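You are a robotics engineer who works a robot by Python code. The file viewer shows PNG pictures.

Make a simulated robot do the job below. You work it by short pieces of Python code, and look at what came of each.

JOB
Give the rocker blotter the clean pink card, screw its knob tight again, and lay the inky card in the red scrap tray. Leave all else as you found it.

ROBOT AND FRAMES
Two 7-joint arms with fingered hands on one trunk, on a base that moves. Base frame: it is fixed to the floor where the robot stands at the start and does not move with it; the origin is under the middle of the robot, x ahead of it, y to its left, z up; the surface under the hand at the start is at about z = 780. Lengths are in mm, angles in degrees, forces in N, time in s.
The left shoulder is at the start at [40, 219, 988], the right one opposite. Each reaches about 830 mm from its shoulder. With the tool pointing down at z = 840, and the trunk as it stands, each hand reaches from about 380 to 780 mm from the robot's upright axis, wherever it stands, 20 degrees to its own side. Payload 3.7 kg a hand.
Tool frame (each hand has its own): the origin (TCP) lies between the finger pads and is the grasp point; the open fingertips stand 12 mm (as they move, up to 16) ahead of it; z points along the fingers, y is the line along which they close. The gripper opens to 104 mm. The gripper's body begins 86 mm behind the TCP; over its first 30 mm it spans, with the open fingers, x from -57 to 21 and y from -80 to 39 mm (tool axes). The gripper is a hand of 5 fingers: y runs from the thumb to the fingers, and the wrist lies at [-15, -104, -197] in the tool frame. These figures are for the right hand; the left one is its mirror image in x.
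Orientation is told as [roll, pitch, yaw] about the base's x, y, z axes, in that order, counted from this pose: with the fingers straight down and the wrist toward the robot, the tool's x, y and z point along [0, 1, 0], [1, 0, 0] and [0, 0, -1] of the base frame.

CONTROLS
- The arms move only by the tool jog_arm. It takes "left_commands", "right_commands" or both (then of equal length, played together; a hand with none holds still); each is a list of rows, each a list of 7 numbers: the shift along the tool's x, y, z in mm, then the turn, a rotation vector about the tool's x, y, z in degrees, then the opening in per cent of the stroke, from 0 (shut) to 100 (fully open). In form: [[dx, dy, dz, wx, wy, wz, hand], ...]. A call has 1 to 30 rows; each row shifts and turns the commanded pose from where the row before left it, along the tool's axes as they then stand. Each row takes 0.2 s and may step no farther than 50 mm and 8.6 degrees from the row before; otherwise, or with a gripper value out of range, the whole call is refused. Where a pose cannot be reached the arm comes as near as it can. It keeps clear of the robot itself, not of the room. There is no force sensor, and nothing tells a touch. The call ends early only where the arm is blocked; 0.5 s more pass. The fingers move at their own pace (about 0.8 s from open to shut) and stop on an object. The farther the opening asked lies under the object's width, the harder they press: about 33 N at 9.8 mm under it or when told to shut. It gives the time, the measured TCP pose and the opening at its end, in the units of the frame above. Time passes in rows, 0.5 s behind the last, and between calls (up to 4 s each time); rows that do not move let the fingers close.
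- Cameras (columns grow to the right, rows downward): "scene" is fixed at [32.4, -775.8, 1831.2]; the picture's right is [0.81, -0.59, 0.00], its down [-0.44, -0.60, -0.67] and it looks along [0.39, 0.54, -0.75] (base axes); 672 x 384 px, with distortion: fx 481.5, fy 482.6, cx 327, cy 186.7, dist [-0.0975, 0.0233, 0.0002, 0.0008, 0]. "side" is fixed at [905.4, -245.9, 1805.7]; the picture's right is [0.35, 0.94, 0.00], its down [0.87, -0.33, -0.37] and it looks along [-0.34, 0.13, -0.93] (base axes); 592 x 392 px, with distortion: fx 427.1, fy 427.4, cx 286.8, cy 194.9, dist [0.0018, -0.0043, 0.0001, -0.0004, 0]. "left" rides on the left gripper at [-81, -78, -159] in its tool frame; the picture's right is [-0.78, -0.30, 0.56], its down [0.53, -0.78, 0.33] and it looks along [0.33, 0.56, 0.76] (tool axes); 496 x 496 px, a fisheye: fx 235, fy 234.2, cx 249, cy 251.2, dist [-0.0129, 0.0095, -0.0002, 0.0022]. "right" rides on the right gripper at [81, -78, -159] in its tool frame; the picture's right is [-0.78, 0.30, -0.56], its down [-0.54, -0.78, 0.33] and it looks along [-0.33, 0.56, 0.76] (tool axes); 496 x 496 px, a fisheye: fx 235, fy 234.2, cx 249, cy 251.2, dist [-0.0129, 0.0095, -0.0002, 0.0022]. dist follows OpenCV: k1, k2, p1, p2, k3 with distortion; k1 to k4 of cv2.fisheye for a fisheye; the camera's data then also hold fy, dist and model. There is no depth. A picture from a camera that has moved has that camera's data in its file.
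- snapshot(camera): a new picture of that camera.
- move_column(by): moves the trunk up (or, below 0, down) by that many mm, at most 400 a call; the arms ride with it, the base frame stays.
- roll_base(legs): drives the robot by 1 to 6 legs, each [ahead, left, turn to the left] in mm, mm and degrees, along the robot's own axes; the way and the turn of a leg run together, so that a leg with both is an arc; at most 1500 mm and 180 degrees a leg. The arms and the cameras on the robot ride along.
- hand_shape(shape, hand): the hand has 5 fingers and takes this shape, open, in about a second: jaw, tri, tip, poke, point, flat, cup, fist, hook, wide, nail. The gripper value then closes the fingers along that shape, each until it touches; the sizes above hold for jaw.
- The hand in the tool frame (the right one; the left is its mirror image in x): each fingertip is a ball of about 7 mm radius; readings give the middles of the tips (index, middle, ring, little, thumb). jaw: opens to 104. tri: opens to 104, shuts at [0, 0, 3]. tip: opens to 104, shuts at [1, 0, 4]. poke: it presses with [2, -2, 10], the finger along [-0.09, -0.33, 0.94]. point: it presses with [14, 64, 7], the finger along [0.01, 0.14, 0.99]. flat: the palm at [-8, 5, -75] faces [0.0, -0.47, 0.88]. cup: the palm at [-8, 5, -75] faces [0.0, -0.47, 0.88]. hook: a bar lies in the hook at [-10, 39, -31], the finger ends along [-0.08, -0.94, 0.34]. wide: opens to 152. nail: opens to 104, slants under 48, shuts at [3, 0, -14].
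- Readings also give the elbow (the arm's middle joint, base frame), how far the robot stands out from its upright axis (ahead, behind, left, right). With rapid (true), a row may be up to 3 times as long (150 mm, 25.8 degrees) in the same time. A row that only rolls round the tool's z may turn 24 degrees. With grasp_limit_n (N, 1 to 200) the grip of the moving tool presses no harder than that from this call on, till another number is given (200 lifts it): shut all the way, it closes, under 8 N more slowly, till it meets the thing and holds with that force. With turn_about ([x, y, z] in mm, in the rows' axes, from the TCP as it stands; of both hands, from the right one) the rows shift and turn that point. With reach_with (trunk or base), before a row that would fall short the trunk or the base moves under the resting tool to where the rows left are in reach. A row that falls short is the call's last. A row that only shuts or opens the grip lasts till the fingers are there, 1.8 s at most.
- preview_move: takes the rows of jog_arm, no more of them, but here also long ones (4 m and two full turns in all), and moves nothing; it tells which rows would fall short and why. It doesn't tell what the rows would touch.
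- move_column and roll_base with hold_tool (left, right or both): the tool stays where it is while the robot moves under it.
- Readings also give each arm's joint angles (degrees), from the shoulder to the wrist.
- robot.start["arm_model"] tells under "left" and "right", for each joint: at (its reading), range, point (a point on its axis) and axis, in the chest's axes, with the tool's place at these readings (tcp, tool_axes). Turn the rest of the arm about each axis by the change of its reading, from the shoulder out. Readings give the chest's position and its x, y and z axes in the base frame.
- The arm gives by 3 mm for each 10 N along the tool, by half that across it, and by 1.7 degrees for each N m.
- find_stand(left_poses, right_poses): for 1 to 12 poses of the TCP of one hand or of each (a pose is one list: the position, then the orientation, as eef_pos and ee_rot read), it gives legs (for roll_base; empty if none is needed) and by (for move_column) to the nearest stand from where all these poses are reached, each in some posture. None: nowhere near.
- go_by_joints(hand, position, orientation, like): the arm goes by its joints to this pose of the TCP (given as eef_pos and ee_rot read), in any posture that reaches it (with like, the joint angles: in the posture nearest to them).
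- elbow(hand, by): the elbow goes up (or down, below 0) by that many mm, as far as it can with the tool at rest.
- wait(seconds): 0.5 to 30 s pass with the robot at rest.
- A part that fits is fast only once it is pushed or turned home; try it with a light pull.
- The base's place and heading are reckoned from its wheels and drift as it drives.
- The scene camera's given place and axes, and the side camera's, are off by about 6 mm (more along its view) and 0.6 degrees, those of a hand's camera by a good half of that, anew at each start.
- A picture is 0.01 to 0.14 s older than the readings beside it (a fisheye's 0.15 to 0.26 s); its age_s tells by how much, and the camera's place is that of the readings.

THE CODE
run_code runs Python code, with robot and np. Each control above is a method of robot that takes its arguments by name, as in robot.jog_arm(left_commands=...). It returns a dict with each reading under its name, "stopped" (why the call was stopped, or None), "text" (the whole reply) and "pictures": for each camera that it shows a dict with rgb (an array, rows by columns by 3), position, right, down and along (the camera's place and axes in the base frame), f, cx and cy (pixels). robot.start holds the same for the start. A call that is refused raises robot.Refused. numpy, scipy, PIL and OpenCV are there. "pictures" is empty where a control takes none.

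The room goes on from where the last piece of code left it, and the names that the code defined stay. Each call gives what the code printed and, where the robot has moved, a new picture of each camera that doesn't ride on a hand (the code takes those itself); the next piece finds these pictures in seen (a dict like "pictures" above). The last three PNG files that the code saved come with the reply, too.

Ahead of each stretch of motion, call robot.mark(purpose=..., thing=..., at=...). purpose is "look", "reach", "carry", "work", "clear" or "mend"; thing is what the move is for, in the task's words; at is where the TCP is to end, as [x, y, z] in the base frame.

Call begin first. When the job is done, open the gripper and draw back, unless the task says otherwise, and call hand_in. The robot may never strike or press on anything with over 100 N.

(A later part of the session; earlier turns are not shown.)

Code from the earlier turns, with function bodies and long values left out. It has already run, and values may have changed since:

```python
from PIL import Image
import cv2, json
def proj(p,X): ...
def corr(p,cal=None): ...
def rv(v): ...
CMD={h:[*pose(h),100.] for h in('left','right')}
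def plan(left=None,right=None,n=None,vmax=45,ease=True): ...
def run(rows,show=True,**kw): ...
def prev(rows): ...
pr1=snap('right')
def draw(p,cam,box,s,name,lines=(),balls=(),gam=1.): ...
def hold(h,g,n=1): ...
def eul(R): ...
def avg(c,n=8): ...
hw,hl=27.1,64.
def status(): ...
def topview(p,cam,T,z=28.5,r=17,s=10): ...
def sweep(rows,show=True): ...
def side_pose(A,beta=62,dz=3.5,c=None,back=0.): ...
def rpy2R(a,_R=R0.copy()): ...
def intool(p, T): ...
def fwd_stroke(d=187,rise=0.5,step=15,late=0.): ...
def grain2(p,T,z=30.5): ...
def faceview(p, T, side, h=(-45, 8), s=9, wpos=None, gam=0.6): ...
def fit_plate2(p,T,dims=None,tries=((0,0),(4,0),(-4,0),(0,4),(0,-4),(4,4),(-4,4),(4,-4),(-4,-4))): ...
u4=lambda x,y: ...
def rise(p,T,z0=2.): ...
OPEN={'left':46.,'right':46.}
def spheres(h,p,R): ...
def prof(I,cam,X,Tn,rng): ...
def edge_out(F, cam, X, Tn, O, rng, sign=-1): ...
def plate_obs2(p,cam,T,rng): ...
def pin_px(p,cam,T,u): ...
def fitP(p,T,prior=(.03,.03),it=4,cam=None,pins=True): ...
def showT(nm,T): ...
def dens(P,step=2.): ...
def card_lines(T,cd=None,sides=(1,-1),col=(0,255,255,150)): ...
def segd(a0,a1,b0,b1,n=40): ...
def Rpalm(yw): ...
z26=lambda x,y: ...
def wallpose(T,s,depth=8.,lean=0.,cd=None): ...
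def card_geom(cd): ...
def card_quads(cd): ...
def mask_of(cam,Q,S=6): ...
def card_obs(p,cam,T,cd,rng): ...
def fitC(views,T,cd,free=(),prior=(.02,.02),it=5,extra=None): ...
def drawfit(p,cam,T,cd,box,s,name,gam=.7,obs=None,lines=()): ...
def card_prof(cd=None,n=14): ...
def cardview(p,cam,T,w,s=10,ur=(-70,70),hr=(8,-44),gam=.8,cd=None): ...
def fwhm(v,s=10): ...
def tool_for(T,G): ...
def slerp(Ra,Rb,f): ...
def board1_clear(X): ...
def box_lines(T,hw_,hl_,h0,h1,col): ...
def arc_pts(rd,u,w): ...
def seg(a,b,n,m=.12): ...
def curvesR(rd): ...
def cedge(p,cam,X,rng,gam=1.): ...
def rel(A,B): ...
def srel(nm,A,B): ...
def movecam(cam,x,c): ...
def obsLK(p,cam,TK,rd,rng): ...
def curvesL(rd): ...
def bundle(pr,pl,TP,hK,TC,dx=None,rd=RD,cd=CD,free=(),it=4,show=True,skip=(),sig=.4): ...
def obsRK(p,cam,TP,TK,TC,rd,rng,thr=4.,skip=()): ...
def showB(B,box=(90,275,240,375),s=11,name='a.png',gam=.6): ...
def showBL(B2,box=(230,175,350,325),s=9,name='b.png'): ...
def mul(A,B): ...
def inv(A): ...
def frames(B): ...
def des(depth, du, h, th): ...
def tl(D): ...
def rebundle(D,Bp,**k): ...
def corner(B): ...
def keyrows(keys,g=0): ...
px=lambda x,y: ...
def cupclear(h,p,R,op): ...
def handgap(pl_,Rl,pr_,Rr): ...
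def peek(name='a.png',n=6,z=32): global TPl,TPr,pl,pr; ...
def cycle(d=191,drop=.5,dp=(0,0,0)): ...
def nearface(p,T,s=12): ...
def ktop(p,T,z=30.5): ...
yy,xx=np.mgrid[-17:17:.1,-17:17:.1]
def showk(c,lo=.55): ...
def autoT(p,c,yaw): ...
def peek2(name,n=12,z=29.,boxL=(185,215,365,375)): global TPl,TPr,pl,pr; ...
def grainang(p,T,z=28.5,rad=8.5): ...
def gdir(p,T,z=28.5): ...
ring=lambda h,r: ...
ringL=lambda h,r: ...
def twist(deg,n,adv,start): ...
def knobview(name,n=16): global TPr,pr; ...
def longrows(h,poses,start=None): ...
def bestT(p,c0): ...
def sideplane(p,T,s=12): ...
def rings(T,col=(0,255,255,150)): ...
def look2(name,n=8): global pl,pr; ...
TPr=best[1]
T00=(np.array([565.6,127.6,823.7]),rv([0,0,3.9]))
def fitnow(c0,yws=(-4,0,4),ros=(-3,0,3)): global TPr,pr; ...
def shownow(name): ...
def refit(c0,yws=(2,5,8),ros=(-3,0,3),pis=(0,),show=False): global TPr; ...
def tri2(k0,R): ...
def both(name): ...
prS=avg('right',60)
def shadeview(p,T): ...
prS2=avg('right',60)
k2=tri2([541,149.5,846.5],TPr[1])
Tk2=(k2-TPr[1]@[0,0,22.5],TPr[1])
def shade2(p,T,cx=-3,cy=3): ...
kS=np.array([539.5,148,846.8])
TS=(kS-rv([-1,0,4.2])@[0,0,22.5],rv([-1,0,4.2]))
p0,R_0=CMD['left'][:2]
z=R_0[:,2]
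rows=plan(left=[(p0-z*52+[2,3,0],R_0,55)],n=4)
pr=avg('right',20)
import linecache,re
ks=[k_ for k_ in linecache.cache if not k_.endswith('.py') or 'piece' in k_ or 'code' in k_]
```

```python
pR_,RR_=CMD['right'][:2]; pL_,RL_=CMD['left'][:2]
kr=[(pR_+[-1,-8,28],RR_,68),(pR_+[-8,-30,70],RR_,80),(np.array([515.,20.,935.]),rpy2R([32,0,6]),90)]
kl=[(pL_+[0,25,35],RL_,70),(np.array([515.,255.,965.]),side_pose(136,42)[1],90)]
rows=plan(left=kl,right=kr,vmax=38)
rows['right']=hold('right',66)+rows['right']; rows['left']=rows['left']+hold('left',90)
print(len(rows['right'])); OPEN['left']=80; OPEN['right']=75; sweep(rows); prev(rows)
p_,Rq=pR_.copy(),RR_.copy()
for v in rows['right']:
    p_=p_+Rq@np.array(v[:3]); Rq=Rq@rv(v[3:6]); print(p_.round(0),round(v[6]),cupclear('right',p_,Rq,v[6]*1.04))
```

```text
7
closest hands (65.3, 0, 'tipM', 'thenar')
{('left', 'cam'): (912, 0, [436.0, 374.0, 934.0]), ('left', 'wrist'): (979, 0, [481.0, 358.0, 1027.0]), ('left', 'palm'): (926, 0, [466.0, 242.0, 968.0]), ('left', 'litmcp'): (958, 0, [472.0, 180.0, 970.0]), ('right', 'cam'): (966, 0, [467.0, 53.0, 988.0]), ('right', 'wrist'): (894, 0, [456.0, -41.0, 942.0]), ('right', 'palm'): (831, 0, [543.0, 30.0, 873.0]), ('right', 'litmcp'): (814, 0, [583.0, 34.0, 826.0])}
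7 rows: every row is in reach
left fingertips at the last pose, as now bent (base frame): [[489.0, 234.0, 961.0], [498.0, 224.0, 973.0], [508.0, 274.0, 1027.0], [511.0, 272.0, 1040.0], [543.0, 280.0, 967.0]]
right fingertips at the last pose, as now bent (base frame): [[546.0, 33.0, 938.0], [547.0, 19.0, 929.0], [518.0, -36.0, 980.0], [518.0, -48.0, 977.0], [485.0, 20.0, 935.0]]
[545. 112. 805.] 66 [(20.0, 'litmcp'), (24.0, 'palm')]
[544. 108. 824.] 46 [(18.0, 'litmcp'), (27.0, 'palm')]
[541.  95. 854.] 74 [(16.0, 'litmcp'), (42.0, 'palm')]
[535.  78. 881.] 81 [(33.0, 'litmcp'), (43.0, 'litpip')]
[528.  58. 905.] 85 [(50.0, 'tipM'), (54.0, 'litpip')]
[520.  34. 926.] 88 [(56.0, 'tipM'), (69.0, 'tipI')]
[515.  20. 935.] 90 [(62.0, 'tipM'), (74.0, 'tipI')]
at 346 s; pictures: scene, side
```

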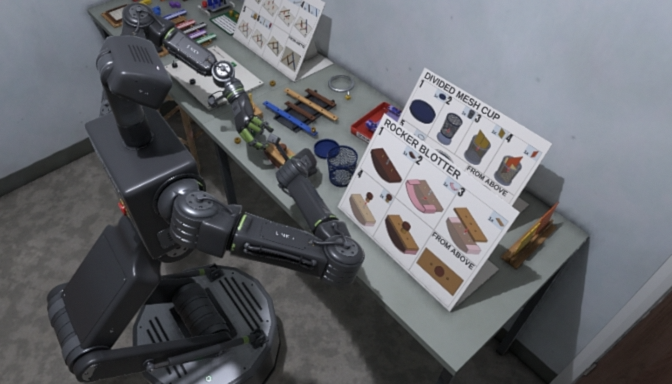

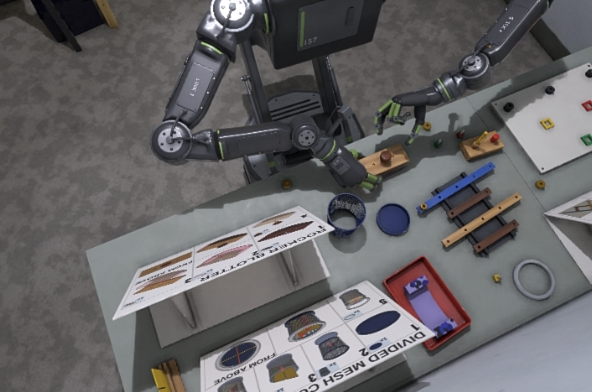

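```python
rows=plan(left=kl,right=kr,vmax=38)
for v in rows['right']: v[6]=max(v[6],68.)
rows['right']=hold('right',68)+rows['right']; rows['left']=hold('left',55)+rows['left']
robot.mark(purpose='clear',thing='rocker blotter',at=[515,20,935])
run(rows); status()
```

```text
t 348.0 stopped: None
  left [514.7, 256.3, 970.8] [42.2, -0.4, -134.5] open 94.2 q [ 133.   67. -124.  118.  -27.   56.   61.]
  right [514.8, 21.7, 938.0] [32.2, 0.1, 6.0] open 92.1 q [  93.   63.  -80.  138. -108.   60.  -92.]
  err left [-0.3  1.3  5.8] [-0.4  0.1 -0.5]
  err right [-0.2  1.7  3. ] [ 0.2  0.1 -0. ]
 t 348.0 psi -134.5 Lerr [-0.3  1.3  5.8] [-0.4  0.1 -0.5] Rerr [-0.2  1.7  3. ] [ 0.2  0.1 -0. ]
    L [[-9.3, 53.4, 3.0], [7.9, 53.9, 3.9], [25.0, -7.2, -55.2], [0.2, -54.9, 3.1]] R [[8.3, 52.6, 4.4], [-9.6, 53.8, 4.6], [-0.3, -55.4, 3.0]]
at 348 s; pictures: scene, side
```

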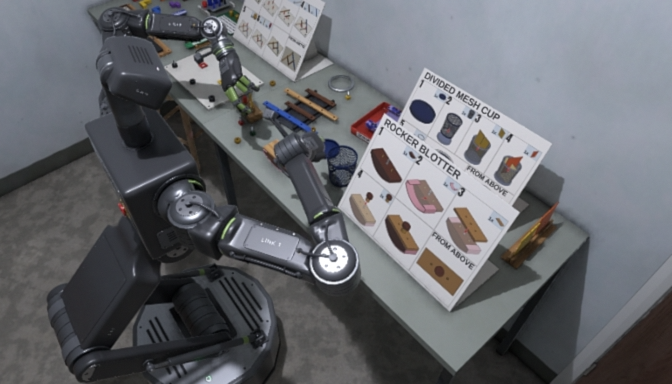

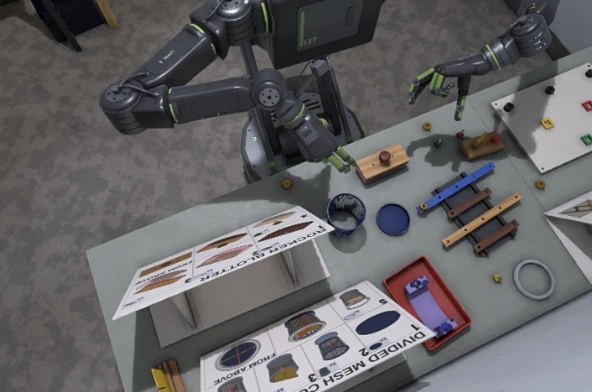

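```python
fs_={c:avg(c,12) for c in ['scene','side','left','right']}
s0_=robot.start['pictures']['side']['rgb']; c0_=robot.start['pictures']['scene']['rgb']
u8=lambda a:np.clip(np.asarray(a,float),0,255).astype(np.uint8)
bx=(230,70,592,350)
A_=Image.fromarray(u8(s0_)).crop(bx).resize((1086,840),Image.BICUBIC); B_=Image.fromarray(u8(fs_['side']['rgb'])).crop(bx).resize((1086,840),Image.BICUBIC)
bx2=(150,0,590,230)
C_=Image.fromarray(u8(c0_)).crop(bx2).resize((1086,568),Image.BICUBIC); D_=Image.fromarray(u8(fs_['scene']['rgb'])).crop(bx2).resize((1086,568),Image.BICUBIC)
Image.fromarray(np.vstack([np.hstack([A_,B_]),np.hstack([C_,D_])])).save('cmp.png')
pr=fs_['right']; pl=fs_['left']
T=fitP(pr,(np.array([542,149.5,823.7]),rv([0,0,4.6])),prior=(.05,.3),it=5); print(T[0].round(1),eul(T[1]).round(1),fitP.info,'grain',gdir(pr,T),'shift from start',np.hypot(*(T[0][:2]-[565.6,127.6])).round(1))
ims=[]
for p in (pl,pr):
    cam=corr(p); u=proj(cam,np.array([[542,149,808.]]))[0].astype(int); b=np.array([u[0]-60,u[1]-60,u[0]+60,u[1]+60]); ims.append(np.array(draw(p,cam,b,8,None,gam=.65)))
Image.fromarray(np.hstack(ims)).save('fin.png')
im=np.hstack([np.clip(255*(np.asarray(p['rgb'],float)/255)**.7,0,255).astype(np.uint8) for p in (pl,pr)])
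Image.fromarray(im).resize((1984,992),Image.BICUBIC).save('hands_now.png')
```

```text
[539.4 147.8 823.3] [-0.5  0.1  4.8] (0.1, 132, 1) grain (22.6, 11279) shift from start 33.0
at 348 s; pictures: fin.png, hands_now.png
```

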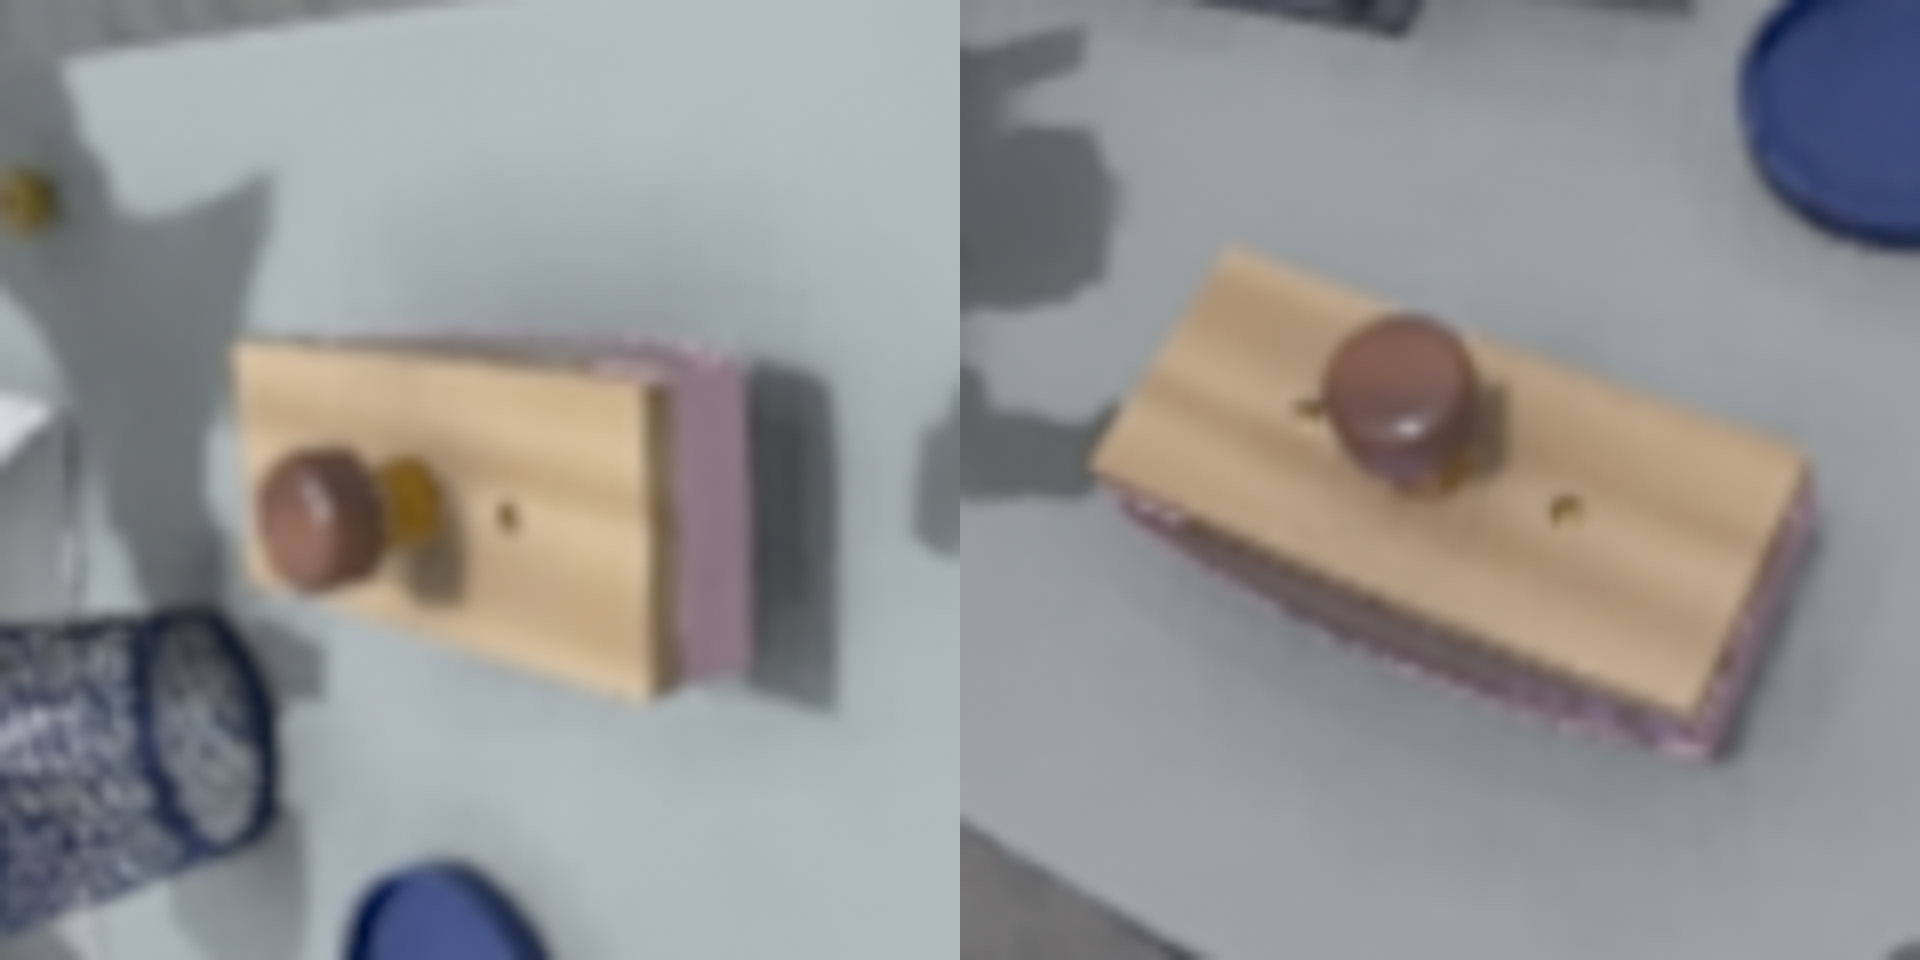

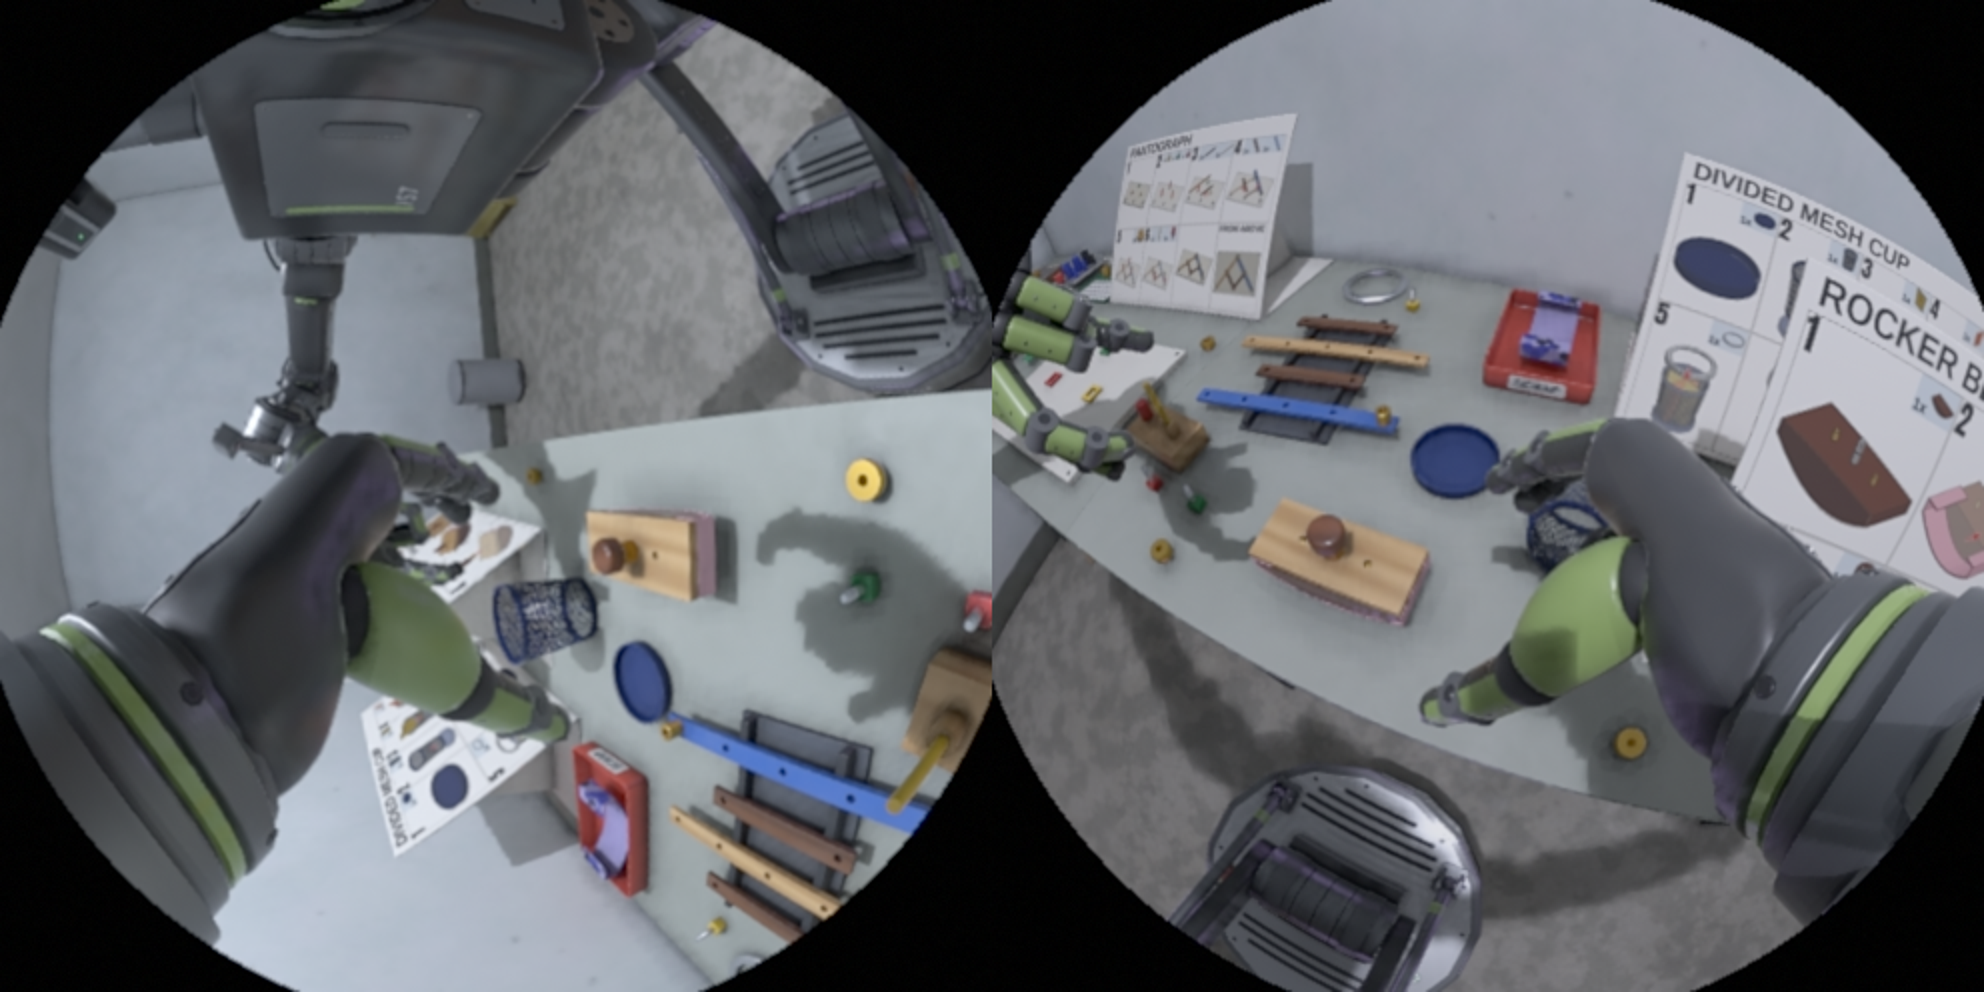

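View /workdir/runs/start0/cmp.png

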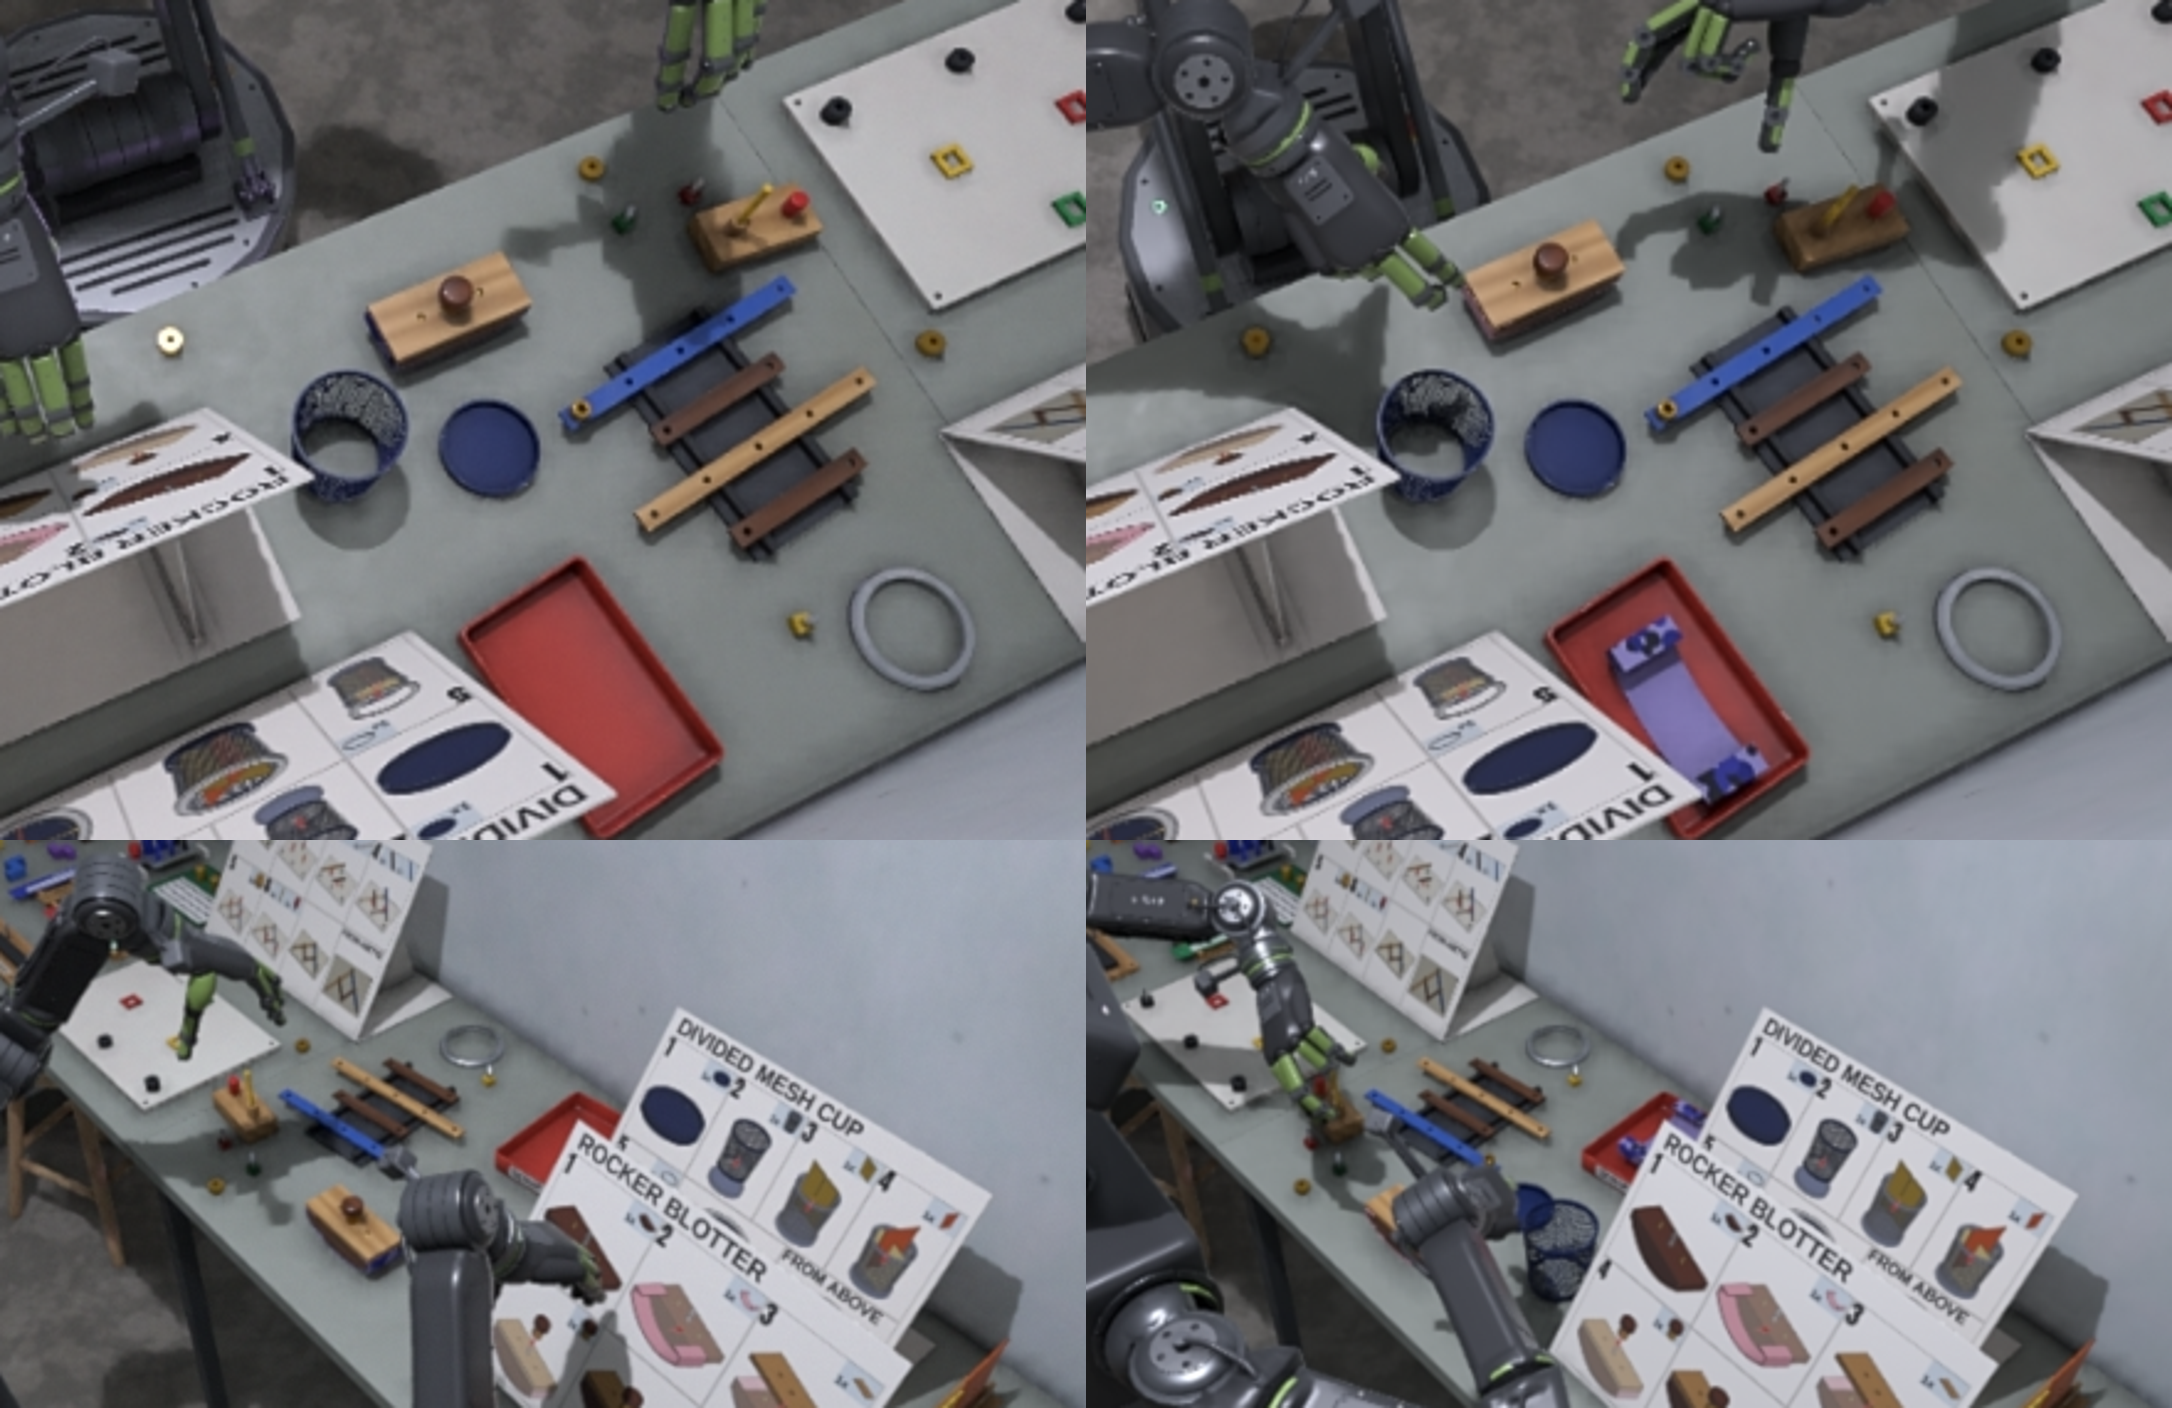

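```python
TF=T
T2=fitP(pl,(TF[0],TF[1]),prior=(.05,.3),it=5); print(T2[0].round(1),eul(T2[1]).round(1),fitP.info)
def endface(p,T,sgn=1,s=14):
    cam=corr(p); W_,H_=np.meshgrid(np.arange(-36,36,1/s),-np.arange(-6,34,1/s))
    X=np.stack([W_,np.full_like(W_,sgn*hl),H_],-1); px=proj(cam,X.reshape(-1,3)@T[1].T+T[0]).reshape(*W_.shape,2).astype(np.float32)
    I=cv2.remap(np.asarray(p['rgb']).astype(np.float32),px[...,0],px[...,1],cv2.INTER_CUBIC); I=(255*np.clip(I/255,0,1)**.7).astype(np.uint8)
    for w in(-hw,hw): I[:,int((w+36)*s)]=(255,255,0)
    return I
def longface(p,T,s=12):
    cam=corr(p); U_,H_=np.meshgrid(-np.arange(-75,75,1/s),-np.arange(-6,52,1/s))
    X=np.stack([np.full_like(U_,-hw),U_,H_],-1); px=proj(cam,X.reshape(-1,3)@T[1].T+T[0]).reshape(*U_.shape,2).astype(np.float32)
    I=cv2.remap(np.asarray(p['rgb']).astype(np.float32),px[...,0],px[...,1],cv2.INTER_CUBIC); return (255*np.clip(I/255,0,1)**.7).astype(np.uint8)
a=endface(pl,T2); b=longface(pr,TF); T1r=fitP(pr1,T00,prior=(.1,.5),it=4); c_=longface(pr1,T1r)
W=np.zeros((a.shape[0]+2*b.shape[0],b.shape[1],3),np.uint8); W[:a.shape[0],:a.shape[1]]=a; W[a.shape[0]:a.shape[0]+b.shape[0]]=b; W[a.shape[0]+b.shape[0]:]=c_
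Image.fromarray(W).save('fin2.png')
```

```text
[542.  147.5 824.9] [-0.5  0.2  4.8] (0.1, 138, 0)
at 348 s; pictures: fin2.png
```

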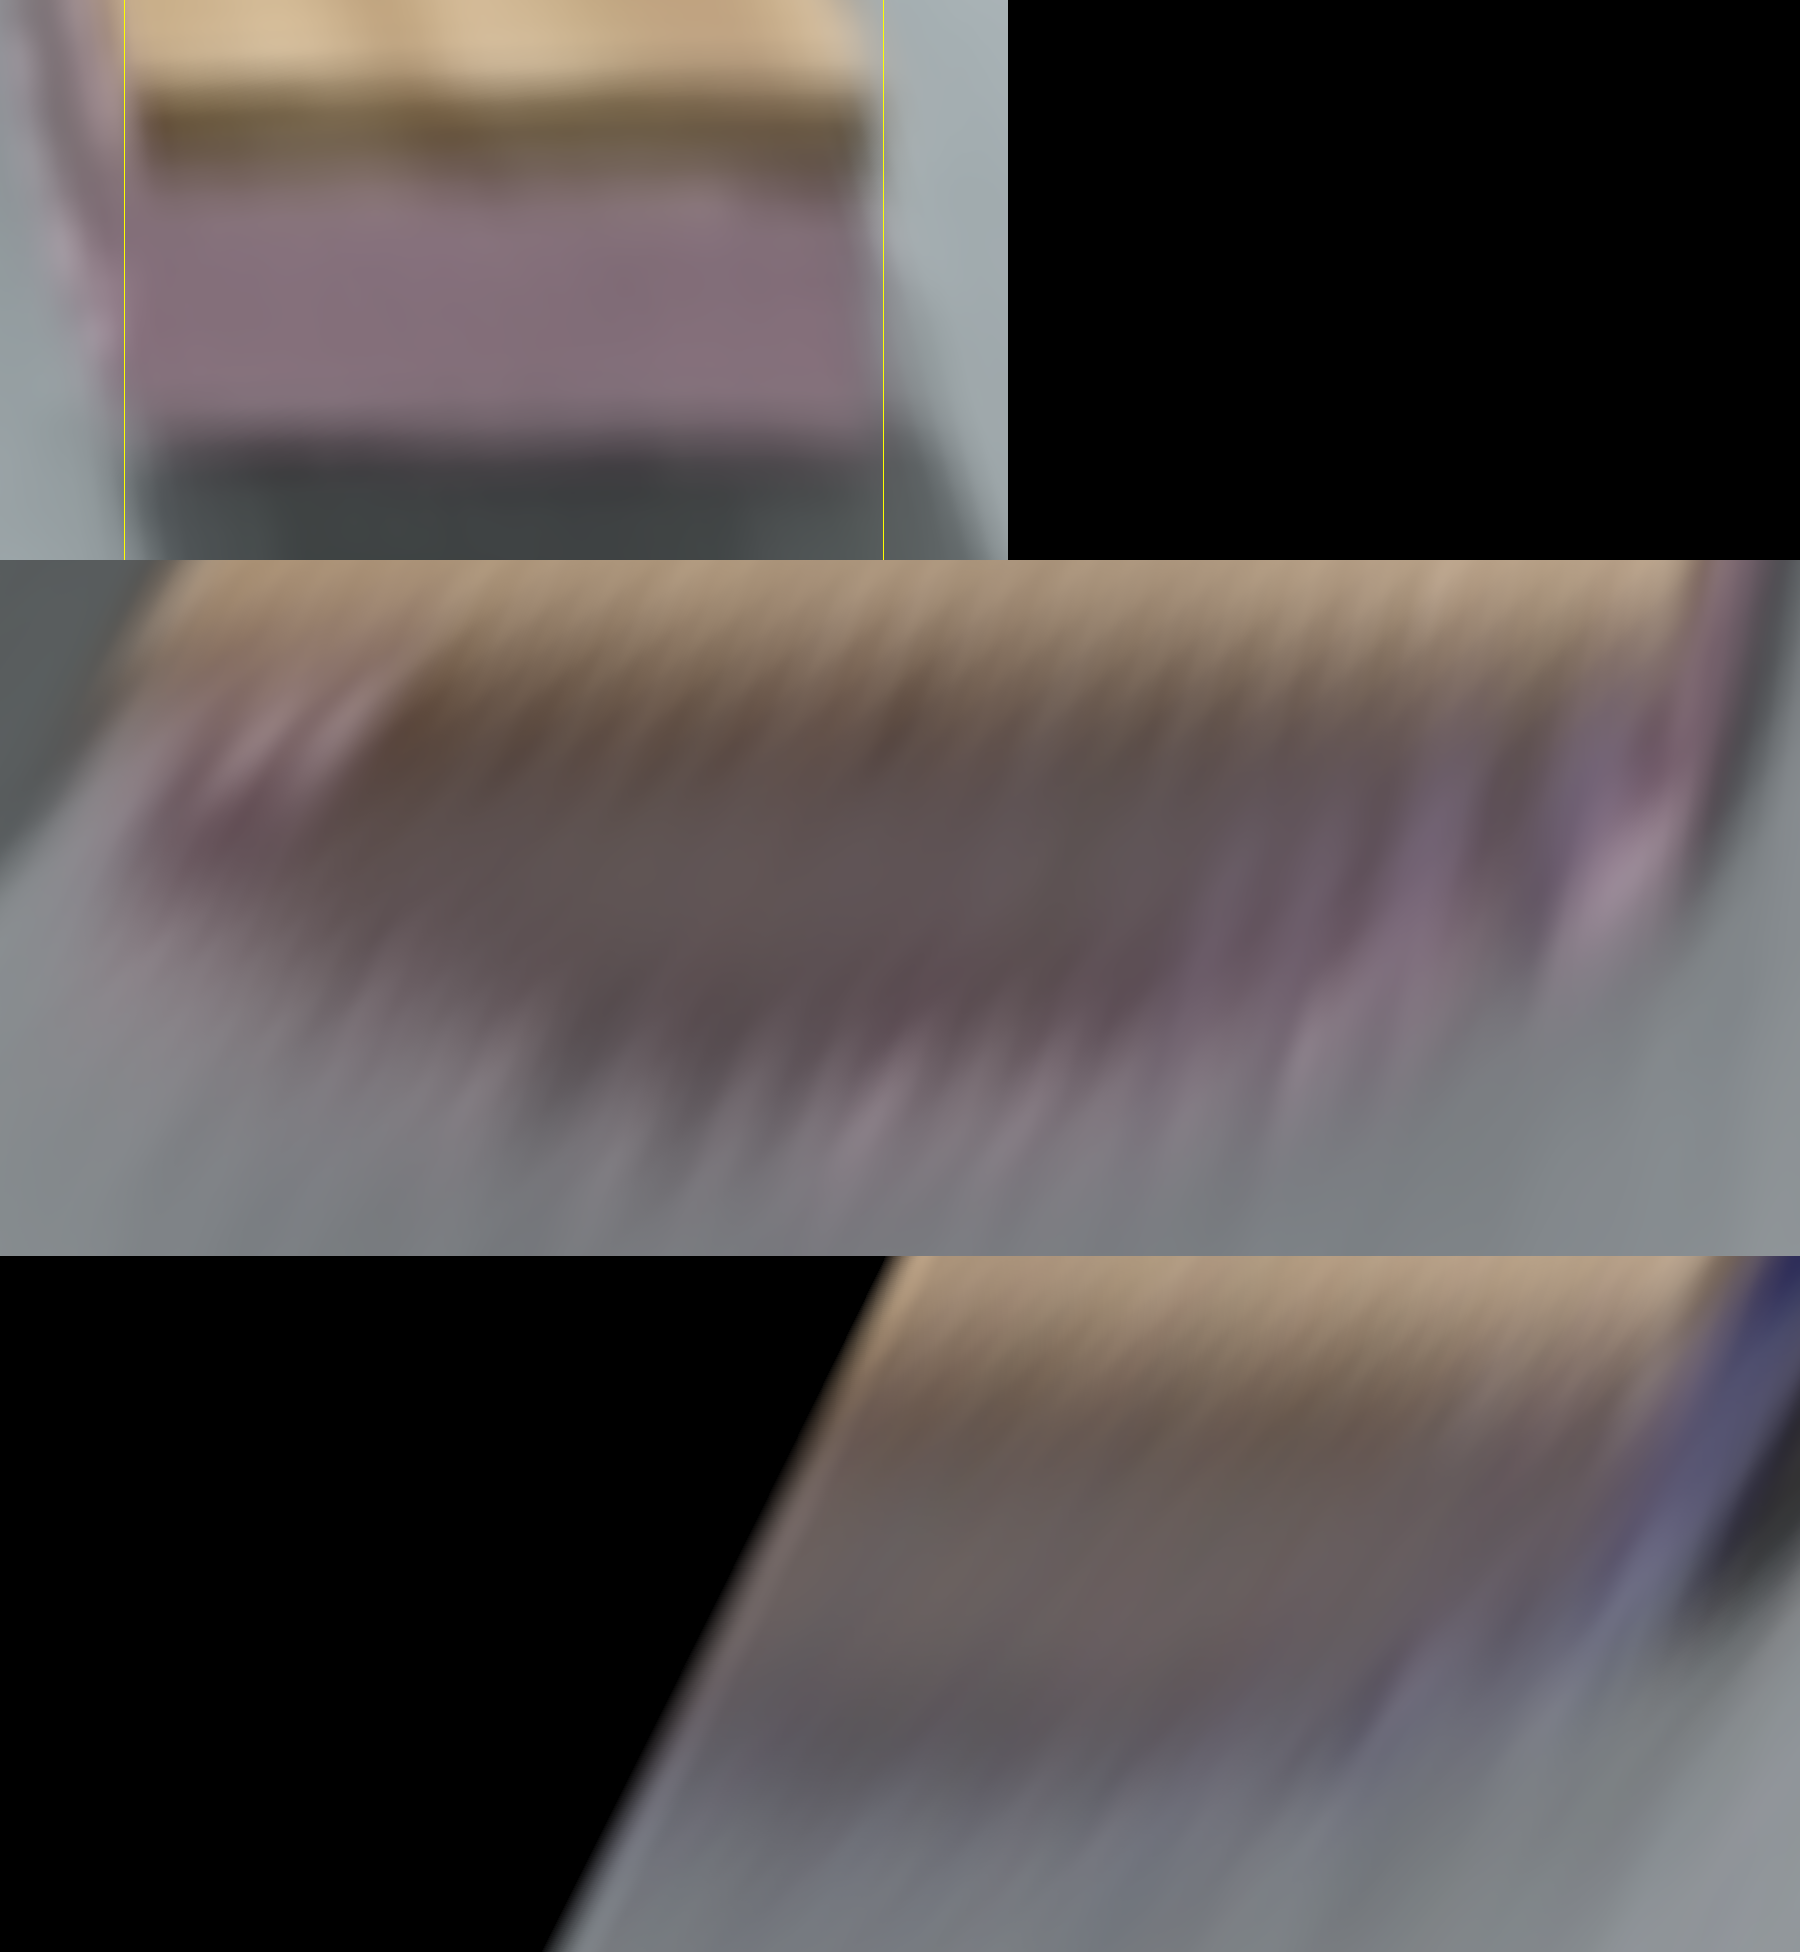

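Request:
hand_in()

```text
Handed in.
```

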